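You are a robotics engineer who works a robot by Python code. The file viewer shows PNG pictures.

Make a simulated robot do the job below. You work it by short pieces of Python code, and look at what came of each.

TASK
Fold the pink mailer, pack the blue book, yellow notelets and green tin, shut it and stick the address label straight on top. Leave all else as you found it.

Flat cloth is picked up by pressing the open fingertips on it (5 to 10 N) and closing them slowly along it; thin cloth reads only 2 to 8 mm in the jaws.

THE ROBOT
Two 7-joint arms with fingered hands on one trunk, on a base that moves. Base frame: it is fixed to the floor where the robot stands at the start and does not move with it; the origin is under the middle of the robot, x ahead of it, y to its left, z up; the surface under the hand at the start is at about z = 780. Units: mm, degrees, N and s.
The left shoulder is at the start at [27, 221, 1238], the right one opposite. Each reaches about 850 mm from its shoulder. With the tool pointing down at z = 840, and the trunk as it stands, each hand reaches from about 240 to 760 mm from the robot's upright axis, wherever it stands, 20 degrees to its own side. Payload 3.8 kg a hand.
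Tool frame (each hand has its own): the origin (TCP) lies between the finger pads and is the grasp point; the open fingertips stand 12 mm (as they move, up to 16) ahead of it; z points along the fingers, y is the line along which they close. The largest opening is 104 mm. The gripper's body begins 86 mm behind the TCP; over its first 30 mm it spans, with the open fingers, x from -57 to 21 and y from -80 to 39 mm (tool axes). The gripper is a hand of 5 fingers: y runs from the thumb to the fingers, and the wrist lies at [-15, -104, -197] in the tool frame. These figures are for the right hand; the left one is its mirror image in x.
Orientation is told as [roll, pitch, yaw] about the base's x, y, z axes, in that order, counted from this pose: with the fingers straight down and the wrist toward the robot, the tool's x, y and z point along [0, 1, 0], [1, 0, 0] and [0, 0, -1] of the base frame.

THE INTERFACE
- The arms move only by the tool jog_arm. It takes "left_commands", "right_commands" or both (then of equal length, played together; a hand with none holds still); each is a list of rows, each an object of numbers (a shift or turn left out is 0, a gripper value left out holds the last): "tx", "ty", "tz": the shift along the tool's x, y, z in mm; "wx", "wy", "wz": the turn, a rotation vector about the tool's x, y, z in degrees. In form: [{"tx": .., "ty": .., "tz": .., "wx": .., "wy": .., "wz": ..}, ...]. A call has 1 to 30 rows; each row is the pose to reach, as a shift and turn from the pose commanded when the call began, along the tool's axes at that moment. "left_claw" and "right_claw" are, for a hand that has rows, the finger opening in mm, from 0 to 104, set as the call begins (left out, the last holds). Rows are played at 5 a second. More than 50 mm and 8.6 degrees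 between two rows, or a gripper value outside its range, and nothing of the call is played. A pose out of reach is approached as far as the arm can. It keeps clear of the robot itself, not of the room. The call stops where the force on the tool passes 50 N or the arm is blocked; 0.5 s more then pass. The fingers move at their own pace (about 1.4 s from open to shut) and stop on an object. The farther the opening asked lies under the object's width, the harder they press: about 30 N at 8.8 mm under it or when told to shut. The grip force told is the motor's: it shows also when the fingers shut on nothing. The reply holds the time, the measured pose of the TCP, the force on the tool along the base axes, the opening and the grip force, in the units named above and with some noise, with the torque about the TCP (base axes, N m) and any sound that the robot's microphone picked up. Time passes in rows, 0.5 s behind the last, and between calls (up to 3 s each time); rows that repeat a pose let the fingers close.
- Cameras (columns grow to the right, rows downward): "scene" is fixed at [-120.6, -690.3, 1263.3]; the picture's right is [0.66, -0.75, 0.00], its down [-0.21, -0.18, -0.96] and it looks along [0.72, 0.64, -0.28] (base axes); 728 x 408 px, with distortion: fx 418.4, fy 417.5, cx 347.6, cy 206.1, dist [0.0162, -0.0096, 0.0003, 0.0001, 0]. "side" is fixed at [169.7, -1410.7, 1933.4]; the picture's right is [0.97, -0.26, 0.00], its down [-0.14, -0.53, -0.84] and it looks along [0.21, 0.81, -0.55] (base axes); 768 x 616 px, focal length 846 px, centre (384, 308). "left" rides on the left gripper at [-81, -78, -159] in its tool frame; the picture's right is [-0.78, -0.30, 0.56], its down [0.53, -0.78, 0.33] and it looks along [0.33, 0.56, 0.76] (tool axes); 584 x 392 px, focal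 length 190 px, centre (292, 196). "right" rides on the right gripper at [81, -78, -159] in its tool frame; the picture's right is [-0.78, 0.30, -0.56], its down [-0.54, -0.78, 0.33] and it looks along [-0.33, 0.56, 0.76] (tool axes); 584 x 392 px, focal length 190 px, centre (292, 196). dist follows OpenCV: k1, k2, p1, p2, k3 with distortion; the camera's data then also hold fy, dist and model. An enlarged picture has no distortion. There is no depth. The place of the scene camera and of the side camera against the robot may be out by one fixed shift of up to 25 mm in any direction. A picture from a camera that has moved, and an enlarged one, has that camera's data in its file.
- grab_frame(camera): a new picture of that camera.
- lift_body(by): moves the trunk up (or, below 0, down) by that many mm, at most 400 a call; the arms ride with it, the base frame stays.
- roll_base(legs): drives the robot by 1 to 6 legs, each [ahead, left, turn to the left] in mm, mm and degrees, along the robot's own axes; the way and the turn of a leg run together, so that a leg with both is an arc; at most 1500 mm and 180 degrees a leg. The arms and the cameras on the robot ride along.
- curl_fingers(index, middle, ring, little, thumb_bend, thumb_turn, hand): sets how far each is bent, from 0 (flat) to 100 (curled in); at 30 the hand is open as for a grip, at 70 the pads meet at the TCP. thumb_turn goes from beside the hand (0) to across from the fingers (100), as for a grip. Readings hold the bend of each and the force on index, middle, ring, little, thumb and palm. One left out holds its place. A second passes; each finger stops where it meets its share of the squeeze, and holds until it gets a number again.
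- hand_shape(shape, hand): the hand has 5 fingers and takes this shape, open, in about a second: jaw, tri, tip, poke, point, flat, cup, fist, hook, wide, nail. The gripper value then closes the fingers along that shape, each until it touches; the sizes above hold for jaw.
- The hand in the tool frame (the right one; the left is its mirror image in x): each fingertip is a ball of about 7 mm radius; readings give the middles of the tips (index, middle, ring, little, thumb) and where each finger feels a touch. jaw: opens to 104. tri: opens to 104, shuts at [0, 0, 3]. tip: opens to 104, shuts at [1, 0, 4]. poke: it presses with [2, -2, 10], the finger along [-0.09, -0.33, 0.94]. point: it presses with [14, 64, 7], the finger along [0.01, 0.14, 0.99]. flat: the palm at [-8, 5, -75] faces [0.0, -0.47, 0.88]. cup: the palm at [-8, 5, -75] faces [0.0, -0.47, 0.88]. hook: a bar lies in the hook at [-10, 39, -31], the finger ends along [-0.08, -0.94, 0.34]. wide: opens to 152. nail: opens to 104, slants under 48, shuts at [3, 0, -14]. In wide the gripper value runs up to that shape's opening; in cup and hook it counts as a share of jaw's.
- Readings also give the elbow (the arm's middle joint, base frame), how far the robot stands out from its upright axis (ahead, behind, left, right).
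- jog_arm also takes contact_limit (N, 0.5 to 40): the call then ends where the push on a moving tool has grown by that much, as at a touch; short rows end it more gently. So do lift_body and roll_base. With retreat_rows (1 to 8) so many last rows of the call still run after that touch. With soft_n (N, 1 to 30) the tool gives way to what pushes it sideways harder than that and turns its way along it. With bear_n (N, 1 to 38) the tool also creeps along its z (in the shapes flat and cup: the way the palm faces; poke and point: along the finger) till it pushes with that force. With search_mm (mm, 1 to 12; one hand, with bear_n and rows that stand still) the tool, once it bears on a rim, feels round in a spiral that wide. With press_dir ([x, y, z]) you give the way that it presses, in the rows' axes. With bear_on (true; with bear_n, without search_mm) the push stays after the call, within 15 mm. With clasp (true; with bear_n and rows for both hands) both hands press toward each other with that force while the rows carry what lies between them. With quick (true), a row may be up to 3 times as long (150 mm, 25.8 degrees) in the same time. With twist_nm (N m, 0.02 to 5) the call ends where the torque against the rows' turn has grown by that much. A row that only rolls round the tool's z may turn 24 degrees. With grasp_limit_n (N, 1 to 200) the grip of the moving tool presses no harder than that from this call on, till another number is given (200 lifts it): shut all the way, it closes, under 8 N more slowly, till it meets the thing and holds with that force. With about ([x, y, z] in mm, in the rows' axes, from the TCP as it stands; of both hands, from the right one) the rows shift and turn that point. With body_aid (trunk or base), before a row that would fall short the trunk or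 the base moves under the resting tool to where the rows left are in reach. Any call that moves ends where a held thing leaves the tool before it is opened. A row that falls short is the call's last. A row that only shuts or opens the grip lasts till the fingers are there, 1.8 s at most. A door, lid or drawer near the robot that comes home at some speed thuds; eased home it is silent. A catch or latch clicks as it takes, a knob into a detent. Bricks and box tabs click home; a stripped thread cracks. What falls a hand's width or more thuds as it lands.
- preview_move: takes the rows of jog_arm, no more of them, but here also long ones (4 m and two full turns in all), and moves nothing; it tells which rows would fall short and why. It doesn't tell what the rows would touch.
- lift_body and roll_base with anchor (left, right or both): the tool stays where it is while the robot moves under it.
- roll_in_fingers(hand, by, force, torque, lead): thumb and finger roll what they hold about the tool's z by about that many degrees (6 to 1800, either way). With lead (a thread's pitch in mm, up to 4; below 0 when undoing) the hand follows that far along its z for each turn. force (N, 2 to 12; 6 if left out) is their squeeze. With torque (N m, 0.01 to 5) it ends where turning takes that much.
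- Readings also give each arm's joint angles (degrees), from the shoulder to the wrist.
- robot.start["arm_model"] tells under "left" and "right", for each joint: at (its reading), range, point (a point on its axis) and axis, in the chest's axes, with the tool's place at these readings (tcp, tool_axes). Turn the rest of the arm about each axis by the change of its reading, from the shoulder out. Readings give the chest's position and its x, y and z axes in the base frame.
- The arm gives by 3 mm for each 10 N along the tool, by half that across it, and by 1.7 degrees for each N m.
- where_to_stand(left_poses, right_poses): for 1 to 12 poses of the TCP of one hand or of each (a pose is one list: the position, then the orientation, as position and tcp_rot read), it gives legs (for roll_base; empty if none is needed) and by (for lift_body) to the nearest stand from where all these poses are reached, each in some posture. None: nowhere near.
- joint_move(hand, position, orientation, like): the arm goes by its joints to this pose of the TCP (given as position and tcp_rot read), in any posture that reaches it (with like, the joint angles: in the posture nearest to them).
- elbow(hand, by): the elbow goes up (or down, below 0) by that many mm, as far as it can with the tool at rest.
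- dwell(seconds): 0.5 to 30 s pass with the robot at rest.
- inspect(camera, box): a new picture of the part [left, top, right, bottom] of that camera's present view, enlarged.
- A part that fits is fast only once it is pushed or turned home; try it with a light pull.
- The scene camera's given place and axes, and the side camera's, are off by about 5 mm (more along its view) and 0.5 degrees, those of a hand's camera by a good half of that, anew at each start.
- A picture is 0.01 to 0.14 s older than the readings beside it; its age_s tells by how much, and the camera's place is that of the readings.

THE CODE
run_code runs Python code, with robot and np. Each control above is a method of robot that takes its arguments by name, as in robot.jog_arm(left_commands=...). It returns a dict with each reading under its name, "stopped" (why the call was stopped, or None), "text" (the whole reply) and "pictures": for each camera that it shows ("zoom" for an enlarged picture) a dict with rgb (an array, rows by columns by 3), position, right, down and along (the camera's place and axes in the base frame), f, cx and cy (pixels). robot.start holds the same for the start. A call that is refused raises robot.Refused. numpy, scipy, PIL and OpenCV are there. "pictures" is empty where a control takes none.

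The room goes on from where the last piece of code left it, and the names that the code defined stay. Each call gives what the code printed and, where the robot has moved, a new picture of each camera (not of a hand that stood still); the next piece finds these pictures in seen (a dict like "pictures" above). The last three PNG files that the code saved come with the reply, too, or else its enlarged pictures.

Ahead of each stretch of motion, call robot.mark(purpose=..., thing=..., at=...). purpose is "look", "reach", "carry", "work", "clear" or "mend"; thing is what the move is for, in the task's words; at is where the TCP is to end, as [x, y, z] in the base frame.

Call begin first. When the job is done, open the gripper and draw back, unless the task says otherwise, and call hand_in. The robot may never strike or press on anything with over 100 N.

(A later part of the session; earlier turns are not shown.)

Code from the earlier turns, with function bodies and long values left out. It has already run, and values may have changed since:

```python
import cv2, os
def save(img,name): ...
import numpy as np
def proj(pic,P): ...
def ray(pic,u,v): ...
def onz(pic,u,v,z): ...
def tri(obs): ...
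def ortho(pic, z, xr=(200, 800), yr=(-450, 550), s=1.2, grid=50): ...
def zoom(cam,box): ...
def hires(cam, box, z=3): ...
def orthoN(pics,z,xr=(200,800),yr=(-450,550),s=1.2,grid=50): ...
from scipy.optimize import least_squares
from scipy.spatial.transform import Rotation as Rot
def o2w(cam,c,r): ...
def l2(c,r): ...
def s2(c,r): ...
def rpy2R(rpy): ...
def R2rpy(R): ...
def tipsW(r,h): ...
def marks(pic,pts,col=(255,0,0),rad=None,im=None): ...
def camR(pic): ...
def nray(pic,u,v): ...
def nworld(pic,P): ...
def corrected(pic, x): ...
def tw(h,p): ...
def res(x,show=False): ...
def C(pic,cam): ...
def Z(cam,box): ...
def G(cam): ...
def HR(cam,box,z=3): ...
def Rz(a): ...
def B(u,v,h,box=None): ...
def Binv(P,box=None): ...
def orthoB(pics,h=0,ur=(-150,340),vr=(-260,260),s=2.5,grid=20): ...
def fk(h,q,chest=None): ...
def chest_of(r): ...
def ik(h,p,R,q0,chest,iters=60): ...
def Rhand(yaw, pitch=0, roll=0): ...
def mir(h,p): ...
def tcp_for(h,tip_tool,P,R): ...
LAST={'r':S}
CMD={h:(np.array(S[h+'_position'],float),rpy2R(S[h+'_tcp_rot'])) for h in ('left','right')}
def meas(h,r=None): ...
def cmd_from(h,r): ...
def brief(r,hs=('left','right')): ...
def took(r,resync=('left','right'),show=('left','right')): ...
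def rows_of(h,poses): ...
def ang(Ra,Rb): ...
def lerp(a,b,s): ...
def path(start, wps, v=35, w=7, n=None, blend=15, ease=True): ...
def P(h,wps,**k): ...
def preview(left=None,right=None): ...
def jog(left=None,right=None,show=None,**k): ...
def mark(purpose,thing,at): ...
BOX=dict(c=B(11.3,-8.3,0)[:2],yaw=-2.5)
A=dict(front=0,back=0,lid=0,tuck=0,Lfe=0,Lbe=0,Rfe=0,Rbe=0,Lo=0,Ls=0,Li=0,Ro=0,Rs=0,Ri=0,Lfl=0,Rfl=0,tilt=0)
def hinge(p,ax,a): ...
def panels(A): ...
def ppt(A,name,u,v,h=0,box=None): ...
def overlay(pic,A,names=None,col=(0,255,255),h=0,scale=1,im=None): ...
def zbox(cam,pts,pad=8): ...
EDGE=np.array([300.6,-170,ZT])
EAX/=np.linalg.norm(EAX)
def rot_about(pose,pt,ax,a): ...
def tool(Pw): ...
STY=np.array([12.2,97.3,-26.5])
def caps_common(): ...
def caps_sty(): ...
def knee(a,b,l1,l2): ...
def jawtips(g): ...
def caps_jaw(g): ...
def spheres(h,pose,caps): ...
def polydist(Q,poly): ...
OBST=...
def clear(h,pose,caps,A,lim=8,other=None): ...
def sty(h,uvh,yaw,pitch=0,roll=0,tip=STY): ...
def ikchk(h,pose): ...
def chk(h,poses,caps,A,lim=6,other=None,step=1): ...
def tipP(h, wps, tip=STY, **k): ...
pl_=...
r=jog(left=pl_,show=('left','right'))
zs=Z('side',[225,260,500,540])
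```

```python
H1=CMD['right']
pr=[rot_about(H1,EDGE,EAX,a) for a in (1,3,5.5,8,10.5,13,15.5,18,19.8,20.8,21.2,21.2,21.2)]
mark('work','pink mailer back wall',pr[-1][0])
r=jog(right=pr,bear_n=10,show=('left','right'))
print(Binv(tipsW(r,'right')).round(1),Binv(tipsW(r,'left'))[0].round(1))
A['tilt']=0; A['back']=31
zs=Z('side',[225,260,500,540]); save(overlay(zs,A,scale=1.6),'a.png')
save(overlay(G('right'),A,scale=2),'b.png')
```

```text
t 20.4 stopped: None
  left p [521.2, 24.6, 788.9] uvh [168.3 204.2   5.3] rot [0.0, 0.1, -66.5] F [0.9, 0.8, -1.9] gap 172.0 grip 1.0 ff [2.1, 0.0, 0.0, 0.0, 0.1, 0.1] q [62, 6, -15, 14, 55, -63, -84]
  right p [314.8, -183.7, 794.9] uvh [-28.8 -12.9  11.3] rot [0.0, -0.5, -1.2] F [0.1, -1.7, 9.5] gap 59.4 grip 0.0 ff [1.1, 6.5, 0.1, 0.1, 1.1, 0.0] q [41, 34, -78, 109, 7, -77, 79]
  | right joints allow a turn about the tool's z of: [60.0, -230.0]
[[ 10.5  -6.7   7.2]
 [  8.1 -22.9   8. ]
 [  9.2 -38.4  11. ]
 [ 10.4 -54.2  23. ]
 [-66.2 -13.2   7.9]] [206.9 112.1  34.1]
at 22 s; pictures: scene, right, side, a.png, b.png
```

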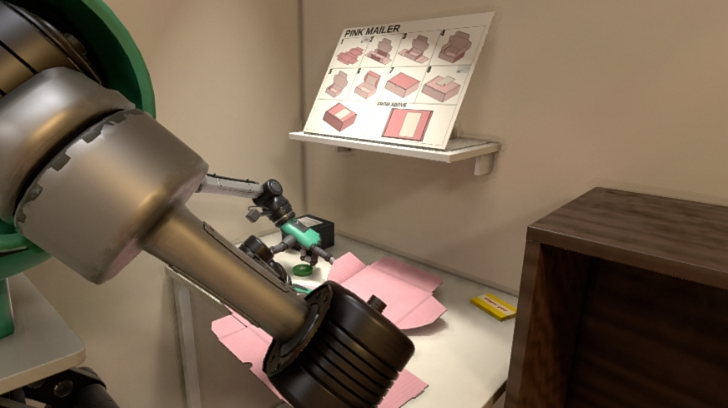

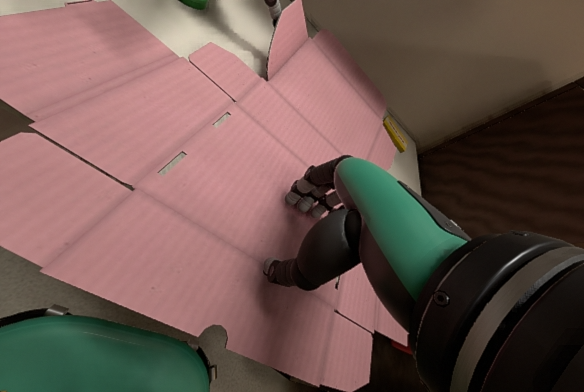

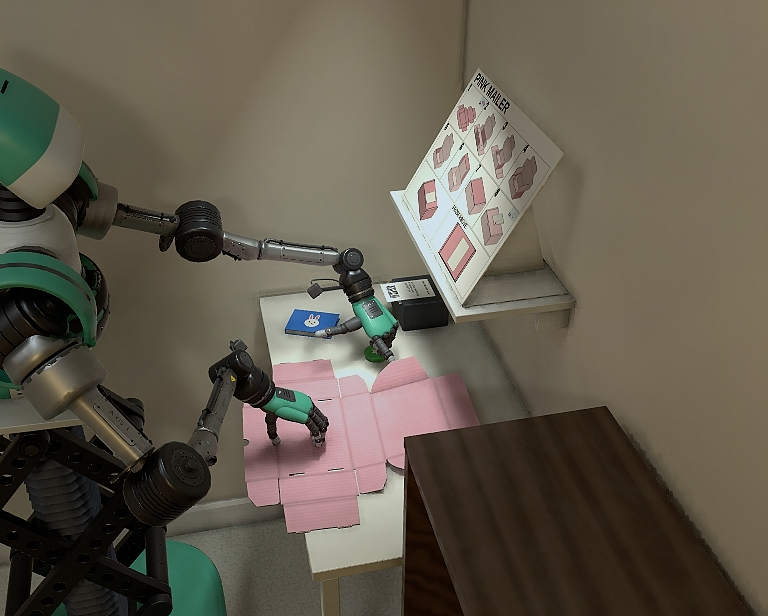

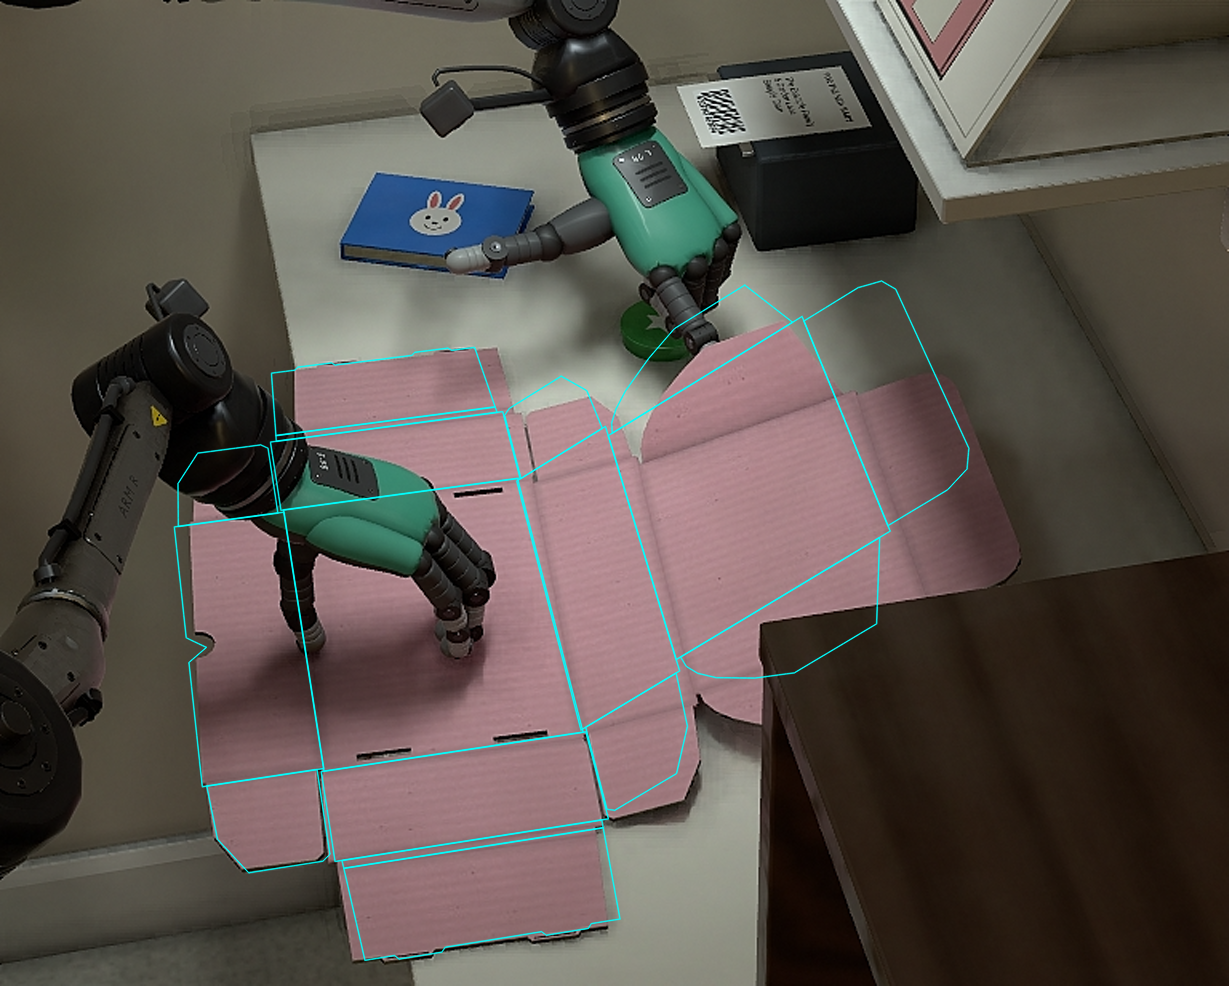

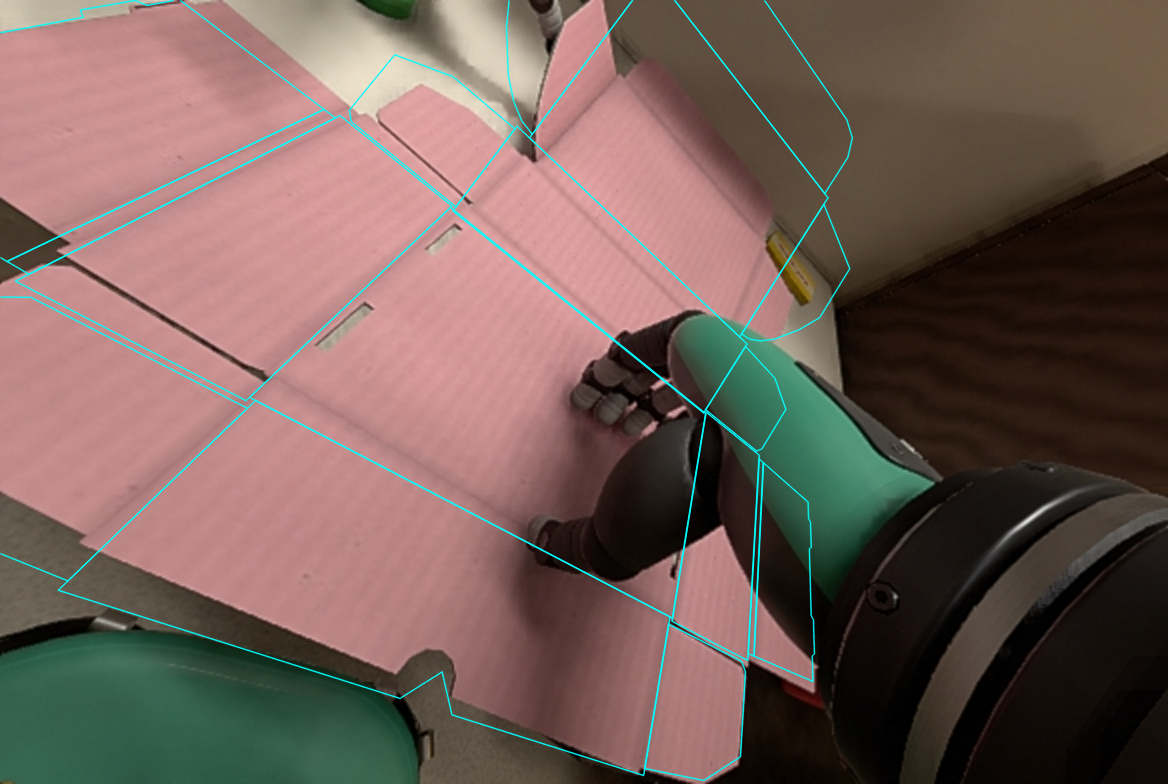

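```python
def fit(obs,free,A,verbose=True,pose=True):
    # obs: (pic, px, py, panel, u, v, h)
    global BOX
    def unpack(x):
        b=dict(c=np.array(x[:2]),yaw=x[2]) if pose else BOX
        a=dict(A); a.update(dict(zip(free,x[3:]))); return b,a
    def rs(x):
        b,a=unpack(x); out=[]
        for pic,px,py,n,u,v,h in obs:
            o,d=ray(pic,px,py); w=ppt(a,n,u,v,h,b)-o; out+=list(w-d*(w@d))
        return np.concatenate([out,0.01*(x-x0)])
    x0=np.array([*BOX['c'],BOX['yaw']]+[A[f] for f in free],float)
    s=least_squares(rs,x0,loss='soft_l1'); b,a=unpack(s.x)
    e=np.linalg.norm(rs(s.x)[:3*len(obs)].reshape(-1,3),axis=1)
    if verbose: print('c',b['c'].round(1),'yaw',round(b['yaw'],2),{f:round(a[f],1) for f in free},'err',e.round(1))
    BOX=b; A.update(a)
def big(pic,s):
    q=dict(pic); q['rgb']=cv2.resize(np.ascontiguousarray(pic['rgb']),None,fx=s,fy=s,interpolation=cv2.INTER_CUBIC)
    q['f']=pic['f']*s; q['cx']=(pic['cx']+0.5)*s-0.5; q['cy']=(pic['cy']+0.5)*s-0.5
    if pic.get('fy'): q['fy']=pic['fy']*s
    return q
za=big(Z('side',[235,345,485,545]),1.8); save(za['rgb'],'a.png')
zb=big(Z('right',[160,0,400,160]),2); save(zb['rgb'],'b.png')
zc=big(Z('left',[130,0,584,305]),2); save(zc['rgb'],'c.png')
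```

```text
at 22 s; pictures: a.png, b.png, c.png
```

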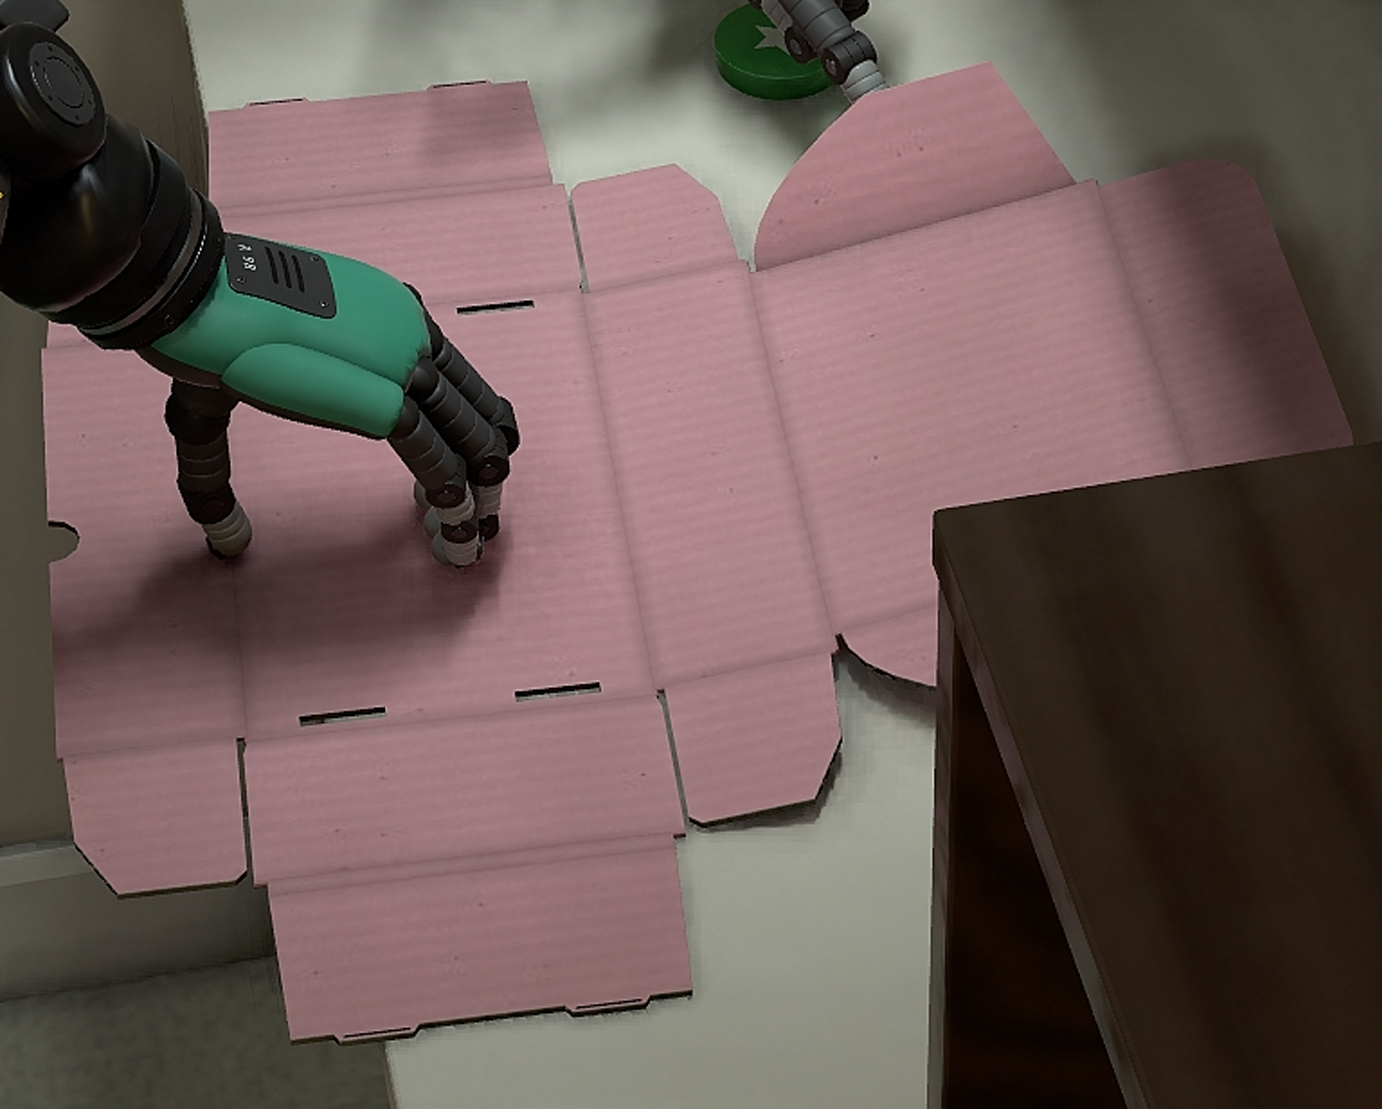

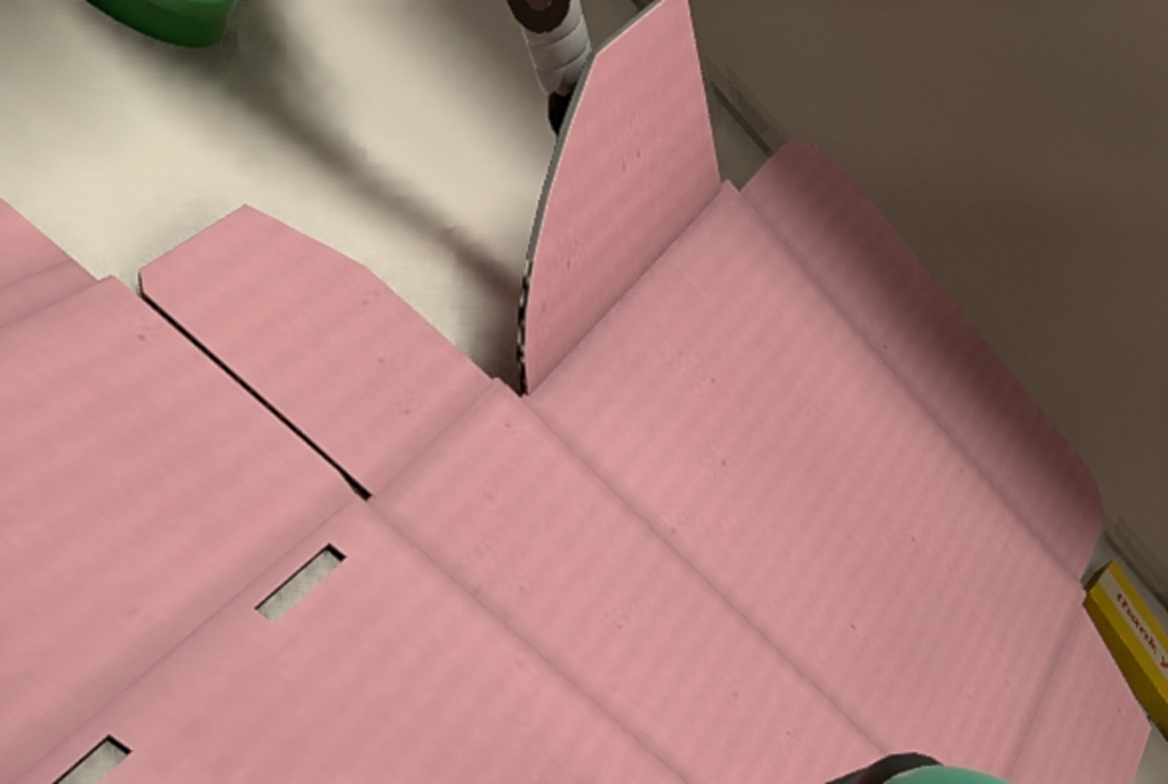

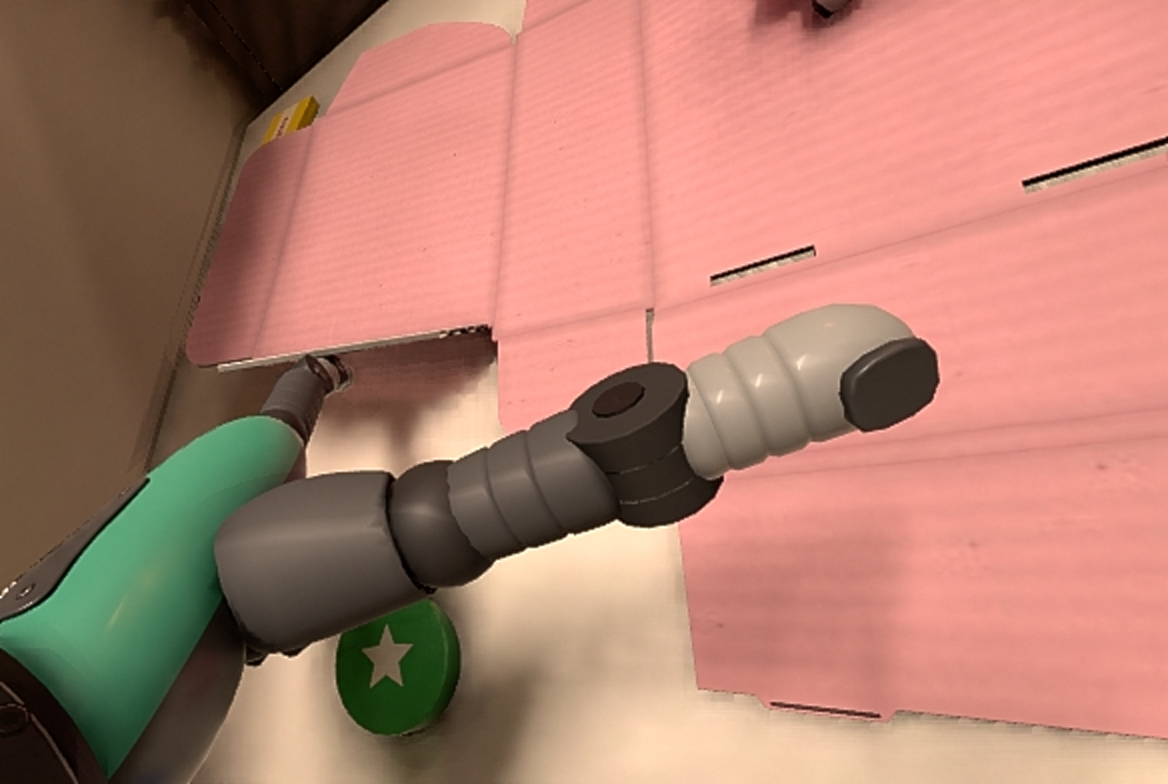

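```python
A['Lfl']=50;A['back']=5
ob=[(za,527,81,'Li',63.5,238.8,0),(za,208,112,'Li',-63.5,238.8,0),(za,290,1039,'Ri',-63.5,-238.8,0),(za,692,991,'Ri',63.5,-238.8,0),(za,57,758,'front',-132.3,-105.3,0),(za,42,349,'front',-132.3,105.3,0),
(za,675,164,'Lbe',114,169.5,0),(za,815,798,'Rbe',114,-169.5,0),(za,1097,180,'lid',266,96.5,0),(za,991,64,'Lfl',241,150.5,0),(za,870,95,'Lfl',191,150.5,0),
(zb,245,205,'Lbe',114,169.5,0),(zb,727,181,'lid',266,96.5,0),(zb,597,55,'Lfl',191,150.5,0),(zb,1148,722,'Rfl',241,-150.5,0),(zc,698,688,'Li',63.5,238.8,0)]
fit(ob,['back','lid','Lfl'],A)
print(Binv(tipsW(LAST['r'],'right')).round(1),Binv(tipsW(LAST['r'],'left'))[0].round(1),LAST['r']['left_fingertips'][0],LAST['r']['left_bend'])
print('edge u at v=-220,0,220',[Binv(EDGE+EAX*s)[:2].round(1) for s in (-220,0,220)])
print(clear('left',meas('left'),caps_sty(),A))
```

```text
c [ 349.1 -174.6] yaw -5.26 {'back': np.float64(8.2), 'lid': np.float64(3.6), 'Lfl': np.float64(50.1)} err [0.7 0.5 0.6 1.3 0.2 0.8 1.  0.6 1.2 1.9 2.1 0.6 1.6 1.3 2.7 0.9]
[[  5.6  -4.    7.2]
 [  4.1 -20.4   8. ]
 [  5.9 -35.8  11. ]
 [  7.9 -51.5  23. ]
 [-70.6 -14.2   7.9]] [196.2 124.1  34.1] [-5.6, 99.6, -29.0] [0.0, 100.0, 100.0, 100.0, 0.0, 4.0]
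edge u at v=-220,0,220 [array([ -34.9, -219.4]), array([-48.7,   0.1]), array([-62.5, 219.7])]
{('indextip', 'Lfl'): 4.3, ('index2', 'Lfl'): 5.3}
at 22 s; pictures: none, as the robot has not moved
```

```python
A['edge']=-48.7
A2=dict(A,tilt=15,back=6,lid=2)
for ub in (160,170):
  c=Binv(ppt(A2,'lid',ub,82,-3-7-11)); print('ball',c.round(1))
  for yaw in (-65,-75):
    ps=sty('left',c,yaw,0); print(ub,yaw,ikchk('left',ps),clear('left',ps,caps_sty(),A2,lim=12))
for th in (20,40,60,80,95,110,120):
    A3=dict(A,tilt=0,back=th,lid=2)
    c=Binv(ppt(A3,'lid',165,82,-3-7-max(0,9*np.cos(np.radians(th)))))
    ps=sty('left',c,-70-min(th,90)/90*15,0); print(th,c.round(0),ikchk('left',ps),clear('left',ps,caps_sty(),A3,lim=8,other=('right',CMD['right'],caps_jaw(58))),clear('right',CMD['right'],caps_jaw(58),{**A3},lim=5).keys() if th>100 else '')
```

```text
ball [157.2  82.   44.5]
160 -65 ([49.0, 12.0, -28.0, 45.0, 63.0, -68.0, -69.0], np.float64(0.0), np.float64(0.0)) {('index2', 'Lfl'): -4.2, ('index2', 'lid'): -3.4, ('index1', 'Lfl'): -2.8, ('index1', 'lid'): 9.6, ('indextip', 'lid'): 11.0}
160 -75 ([63.0, 4.0, -23.0, 17.0, 61.0, -71.0, -90.0], np.float64(5.6), np.float64(0.3)) {('index2', 'Lfl'): -2.6, ('index2', 'lid'): -2.0, ('index1', 'Lfl'): -0.2, ('index1', 'lid'): 10.4, ('indextip', 'lid'): 11.0}
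ball [166.4  82.   48.4]
170 -65 ([51.0, 11.0, -28.0, 40.0, 62.0, -68.0, -70.0], np.float64(0.0), np.float64(0.0)) {('index2', 'Lfl'): -4.2, ('index2', 'lid'): -3.4, ('index1', 'Lfl'): -2.8, ('index1', 'lid'): 9.6, ('indextip', 'lid'): 11.0}
170 -75 ([63.0, 4.0, -21.0, 17.0, 58.0, -71.0, -90.0], np.float64(12.7), np.float64(0.6)) {('index2', 'Lfl'): -2.6, ('index2', 'lid'): -2.0, ('index1', 'Lfl'): -0.2, ('index1', 'lid'): 10.4, ('indextip', 'lid'): 11.0, ('palm', 'Lfl'): 11.3}
20 [165.  82.  17.] ([60.0, 3.0, -20.0, 17.0, 58.0, -68.0, -90.0], np.float64(18.8), np.float64(0.9)) {('index2', 'lid'): -4.5, ('index2', 'Lfl'): -4.5, ('index1', 'Lfl'): -2.3} 
40 [152.  82.  50.] ([68.0, 2.0, -22.0, 7.0, 61.0, -70.0, -96.0], np.float64(3.8), np.float64(0.2)) {('index2', 'lid'): -4.2, ('index2', 'Lfl'): -4.0, ('index1', 'Lfl'): -0.5, ('indextip', 'lid'): 6.9} 
60 [127.  82.  76.] ([56.0, 12.0, -31.0, 38.0, 68.0, -78.0, -83.0], np.float64(0.0), np.float64(0.0)) {('index2', 'lid'): -3.0, ('index2', 'Lfl'): -2.7, ('index1', 'Lfl'): 2.9, ('indextip', 'lid'): 4.5} 
80 [94. 82. 92.] ([51.0, 19.0, -36.0, 53.0, 74.0, -81.0, -77.0], np.float64(0.0), np.float64(0.0)) {('index2', 'lid'): -1.2, ('index2', 'Lfl'): -0.8, ('indextip', 'lid'): 1.6, ('index1', 'Lfl'): 7.6} 
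95 [68. 82. 95.] ([48.0, 24.0, -38.0, 63.0, 76.0, -81.0, -74.0], np.float64(0.0), np.float64(0.0)) {('indextip', 'lid'): 0.0, ('index2', 'lid'): 0.3, ('index2', 'Lfl'): 1.3} 
110 [43. 82. 91.] ([43.0, 28.0, -37.0, 71.0, 77.0, -80.0, -71.0], np.float64(0.0), np.float64(0.0)) {('indextip', 'lid'): 0.0, ('index2', 'lid'): 2.1, ('index2', 'Lfl'): 3.9} dict_keys([('thumbtip', 'front'), ('thumbtip', 'base'), ('middletip', 'base'), ('indextip', 'base'), ('middletip', 'table'), ('indextip', 'table'), ('ringtip', 'base'), ('ringtip', 'table')])
120 [27. 82. 86.] ([40.0, 30.0, -37.0, 76.0, 77.0, -80.0, -70.0], np.float64(0.0), np.float64(0.0)) {('indextip', 'lid'): 0.0, ('index2', 'lid'): 3.2, ('index2', 'Lfl'): 5.4} dict_keys([('thumbtip', 'front'), ('thumbtip', 'base'), ('middletip', 'base'), ('indextip', 'base'), ('middletip', 'table'), ('indextip', 'table'), ('ringtip', 'base'), ('palm', 'lid'), ('ringtip', 'table')])
at 22 s; pictures: none, as the robot has not moved
```

```python
H1=CMD['right']
pr=[rot_about(H1,EDGE,EAX,-a) for a in (1,3.5,7,10.5,13.5,15.7,16.7,17)]
mark('mend','pink mailer back wall',pr[-1][0])
r=jog(right=pr,bear_n=7,show=('left','right'))
print(Binv(tipsW(r,'right')).round(1),r['left_fingertips'][0])
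A['tilt']=16
za=big(Z('side',[235,325,485,545]),1.8); save(overlay(za,A),'a.png')
save(overlay(big(G('right'),2),A),'b.png')
```

```text
t 23.9 stopped: None
  left p [520.9, 24.2, 787.9] uvh [152.9 213.7   4.3] rot [0.1, -0.1, -66.6] F [0.6, 0.0, 0.1] gap 168.8 grip 0.0 ff [0.0, 0.0, 0.0, 0.0, 0.0, 0.0] q [62, 6, -15, 14, 55, -64, -84]
  right p [309.2, -184.7, 798.8] uvh [-38.8 -13.7  15.2] rot [0.0, -16.6, -1.1] F [-0.6, 0.2, 6.8] gap 56.9 grip 0.1 ff [1.3, 0.0, 0.0, 0.1, 5.6, 0.0] q [35, 36, -83, 112, -18, -76, 90]
  | right joints allow a turn about the tool's z of: [100.0, -100.0]
[[ -4.2  -5.4  21.2]
 [ -4.1 -22.5  22. ]
 [ -1.  -37.3  25.3]
 [ -2.3 -53.3  37.1]
 [-72.4 -16.1   3. ]] [-11.6, 95.7, -23.9]
at 24 s; pictures: scene, right, side, a.png, b.png
```

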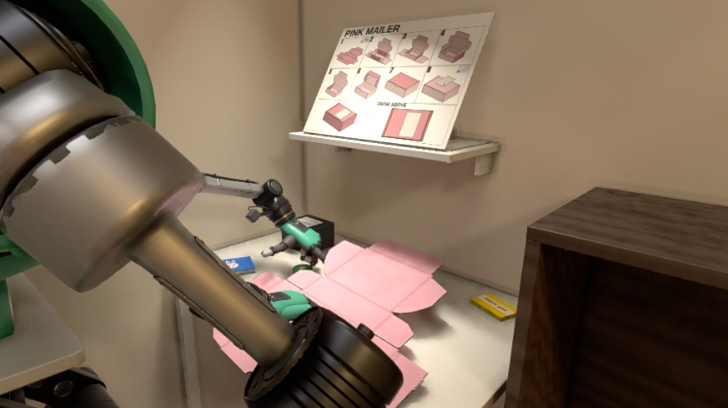

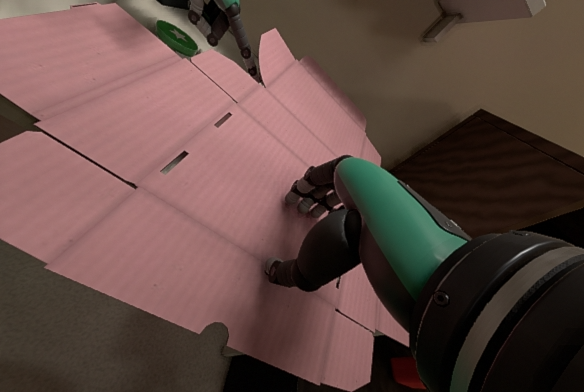

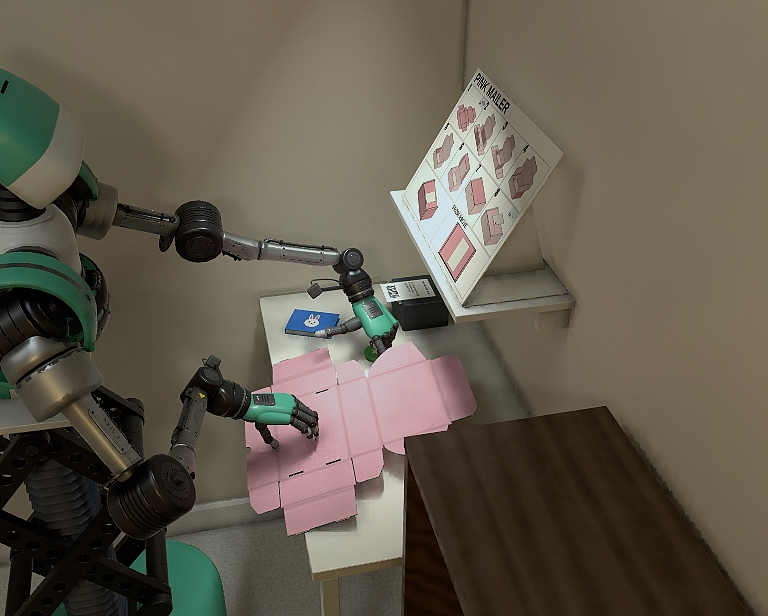

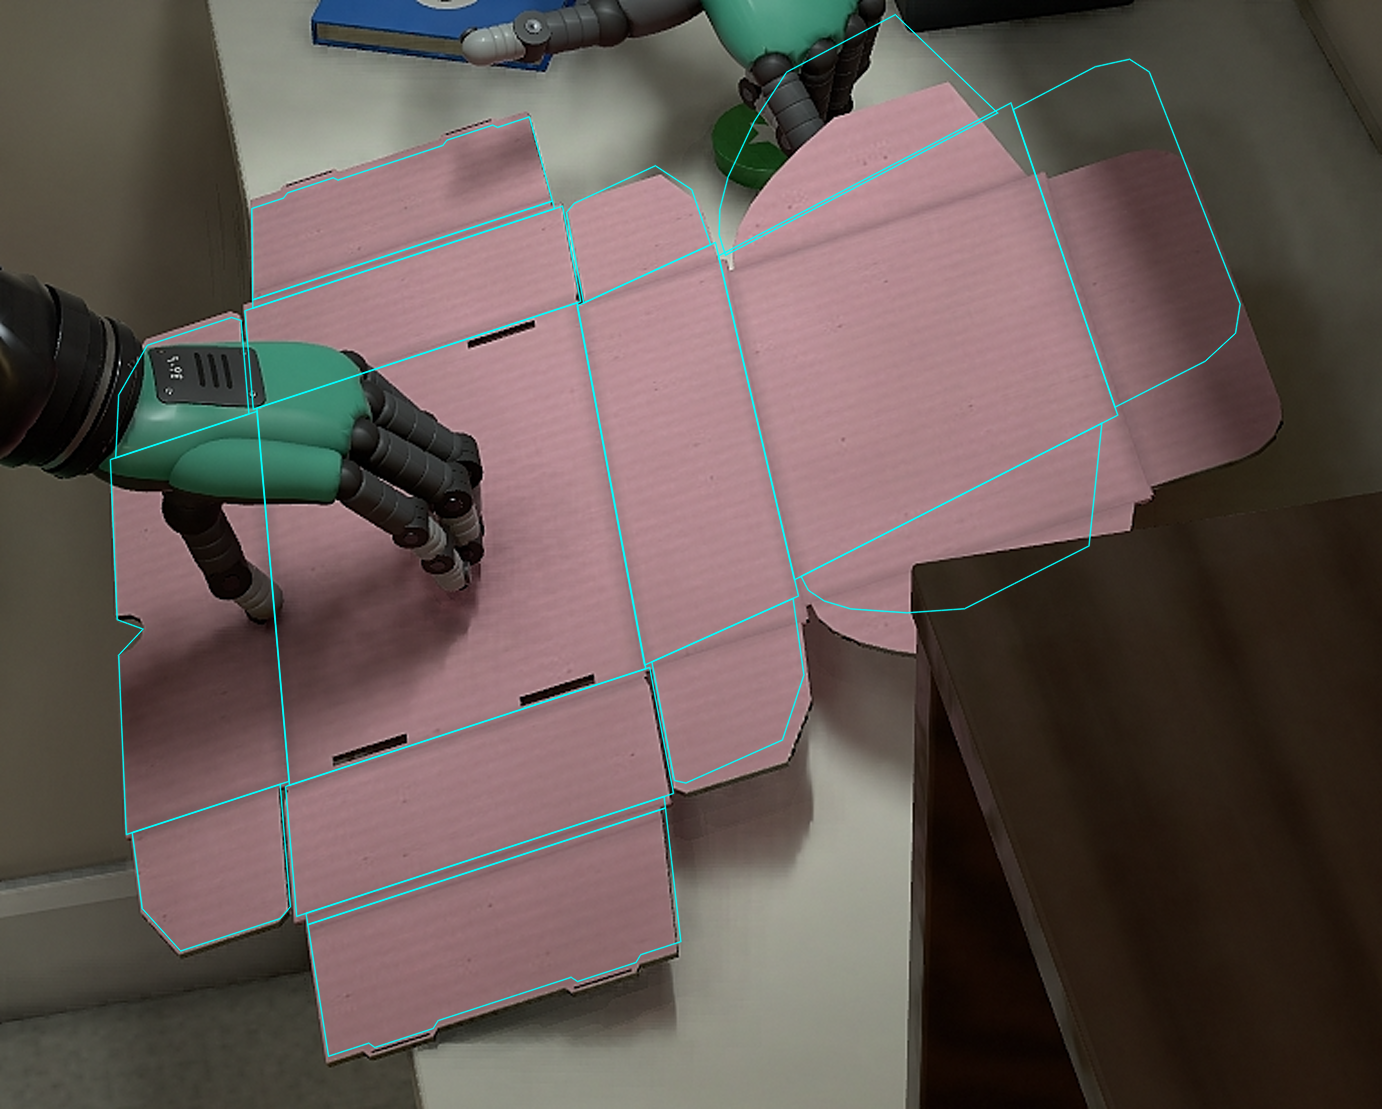

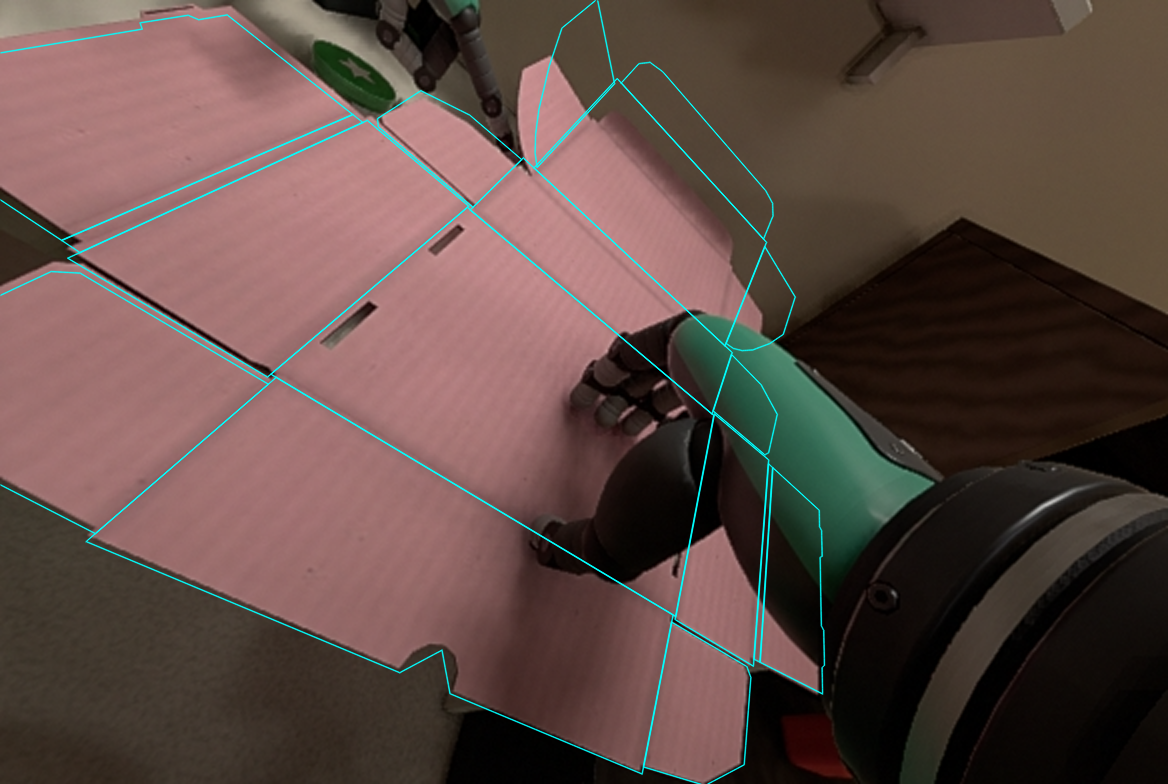

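```python
_pan=panels
def panels(A):
    a=dict(A,tilt=0); out=_pan(a)
    if A['tilt']:
        e=Binv(EDGE); ax=EAX@Rz(BOX['yaw']); R=Rot.from_rotvec(-np.radians(A['tilt'])*ax).as_matrix(); T=np.eye(4); T[:3,:3]=R; T[:3,3]=e-R@e
        out={n:(T@t,p) for n,(t,p) in out.items()}
    return out
zb=big(G('right'),2)
A.update(Lfl=25,back=0,lid=0)
ob=[(za,530,113,'Li',63.5,238.8,0),(za,251,200,'Li',-63.5,238.8,0),(za,328,1061,'Ri',-63.5,-238.8,0),(za,677,954,'Ri',63.5,-238.8,0),(za,127,834,'front',-132.3,-105.3,0),
(za,661,174,'Lbe',114,169.5,0),(za,788,762,'Rbe',114,-169.5,0),(za,1045,172,'lid',266,96.5,0),(za,1152,493,'lid',266,-96.5,0),(za,948,83,'Lfl',241,150.5,0),(za,833,119,'Lfl',191,150.5,0),
(zb,551,56,'Lfl',241,150.5,0),(zb,524,70,'Lfl',191,150.5,0),(zb,231,7,'Li',63.5,238.8,0)]
fit(ob,['tilt','back','lid','Lfl'],A)
```

```text
c [ 349.1 -174.8] yaw -5.52 {'tilt': np.float64(15.6), 'back': np.float64(0.0), 'lid': np.float64(-0.1), 'Lfl': np.float64(21.8)} err [0.6 0.2 1.1 0.8 1.2 0.6 0.2 0.4 0.5 1.3 0.8 0.3 0.7 1. ]
at 24 s; pictures: none, as the robot has not moved
```

```python
pl_=tipP('left',[sty('left',(178,98,26),-58,1),sty('left',(168,82,20),-58,2)],v=14,blend=10)
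print(len(pl_)); chk('left',pl_,caps_sty(),A,lim=10)
print(ikchk('left',pl_[-1]))
for th in (10,15,20,25):
    print(th,clear('left',pl_[-1],caps_sty(),dict(A,tilt=0,back=th,lid=th*0.3,Lfl=45),lim=6))
print(Binv(CMD['right'][0]),Binv(pr[-1][0]),Binv(H1[0]))
```

```text
5
1 {'index1|Lfl': 5.9}
2 {'index1|Lfl': 0.6, 'index2|Lfl': 8.7}
3 {'index1|Lfl': -3.6, 'index2|Lfl': 6.2, 'fist|Lfl': 9.1, 'palm|Lfl': 9.9}
4 {'index1|Lfl': -5.0, 'index2|Lfl': 5.4, 'fist|Lfl': 7.0, 'palm|Lfl': 7.9, 'index1|lid': 8.2, 'index2|lid': 8.6}
([47.0, 11.0, -29.0, 46.0, 58.0, -64.0, -61.0], np.float64(0.0), np.float64(0.0))
10 {('indextip', 'lid'): -6.5, ('index2', 'lid'): 1.1, ('index1', 'Lfl'): 2.2, ('index2', 'Lfl'): 2.7}
15 {('index2', 'lid'): -7.5, ('index1', 'Lfl'): -4.2, ('index2', 'Lfl'): -3.9, ('indextip', 'lid'): -0.6}
20 {('index1', 'Lfl'): -8.5, ('index2', 'Lfl'): -7.5, ('index2', 'lid'): -6.3}
25 {('index1', 'Lfl'): -3.9, ('index2', 'Lfl'): -1.7, ('index2', 'lid'): -0.7, ('index1', 'lid'): 5.8}
[-38.3955545  -13.72966458  13.21845672] [-37.32794863 -12.21341381  12.20872752] [-33.32292503 -11.94353105   8.45028598]
at 24 s; pictures: none, as the robot has not moved
```

```python
pl_=tipP('left',[sty('left',(178,98,24),-58,1),sty('left',(168,83,17),-58,2)],v=14,blend=10)
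chk('left',pl_,caps_sty(),A,lim=4)
mark('reach','pink mailer lid',pl_[-1][0])
r=jog(left=pl_)
H2=CMD['right']
pr=[rot_about(H2,EDGE,EAX,a) for a in (1,3,5.5,8,10.5,13,15,16.3,16.8,16.8)]
mark('work','pink mailer back wall',pr[-1][0])
r=jog(right=pr,bear_n=11,show=('left','right'))
print(Binv(tipsW(r,'right')).round(1),Binv(tipsW(r,'left'))[0].round(1))
A.update(tilt=0,back=22,lid=6,Lfl=45)
za=big(Z('side',[235,325,485,545]),1.8); save(overlay(za,A),'a.png')
zb=big(G('right'),2); save(overlay(zb,A),'b.png')
```

```text
2 {'index1|Lfl': 2.6}
3 {'index1|Lfl': -1.0}
4 {'index1|Lfl': -2.0}
t 25.4 stopped: None
  left p [492.5, -14.2, 777.8] uvh [127.3 173.6  -5.8] rot [-0.3, 2.0, -63.3] F [0.8, -0.5, -0.8] gap 168.9 grip 0.3 ff [0.1, 0.0, 0.0, 0.1, 0.0, 0.0] q [46, 7, -18, 44, 49, -66, -65]
  | left joints allow a turn about the tool's z of: [10.0, -130.0]
t 28.0 stopped: None
  left p [493.6, -14.3, 776.1] uvh [128.4 173.6  -7.5] rot [-0.3, 2.3, -63.1] F [1.5, 2.2, -3.6] gap 171.1 grip 1.7 ff [3.3, 0.1, 0.0, 0.0, 0.1, 0.0] q [46, 7, -18, 43, 48, -66, -65]
  right p [316.6, -183.9, 798.6] uvh [-31.5 -12.2  15. ] rot [0.3, -1.3, -1.2] F [-1.3, -1.6, 11.3] gap 58.1 grip 0.1 ff [2.9, 8.4, 0.0, 0.1, 0.1, 0.0] q [39, 34, -76, 110, 5, -77, 79]
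  | right joints allow a turn about the tool's z of: [80.0, -230.0]
[[  3.4  -3.8  11.5]
 [  5.7 -20.6  11.1]
 [  7.8 -35.6  15.1]
 [  9.7 -51.4  27. ]
 [-68.2 -15.3  11.8]] [174.8  81.9  19.5]
at 28 s; pictures: scene, right, left, side, a.png, b.png
```

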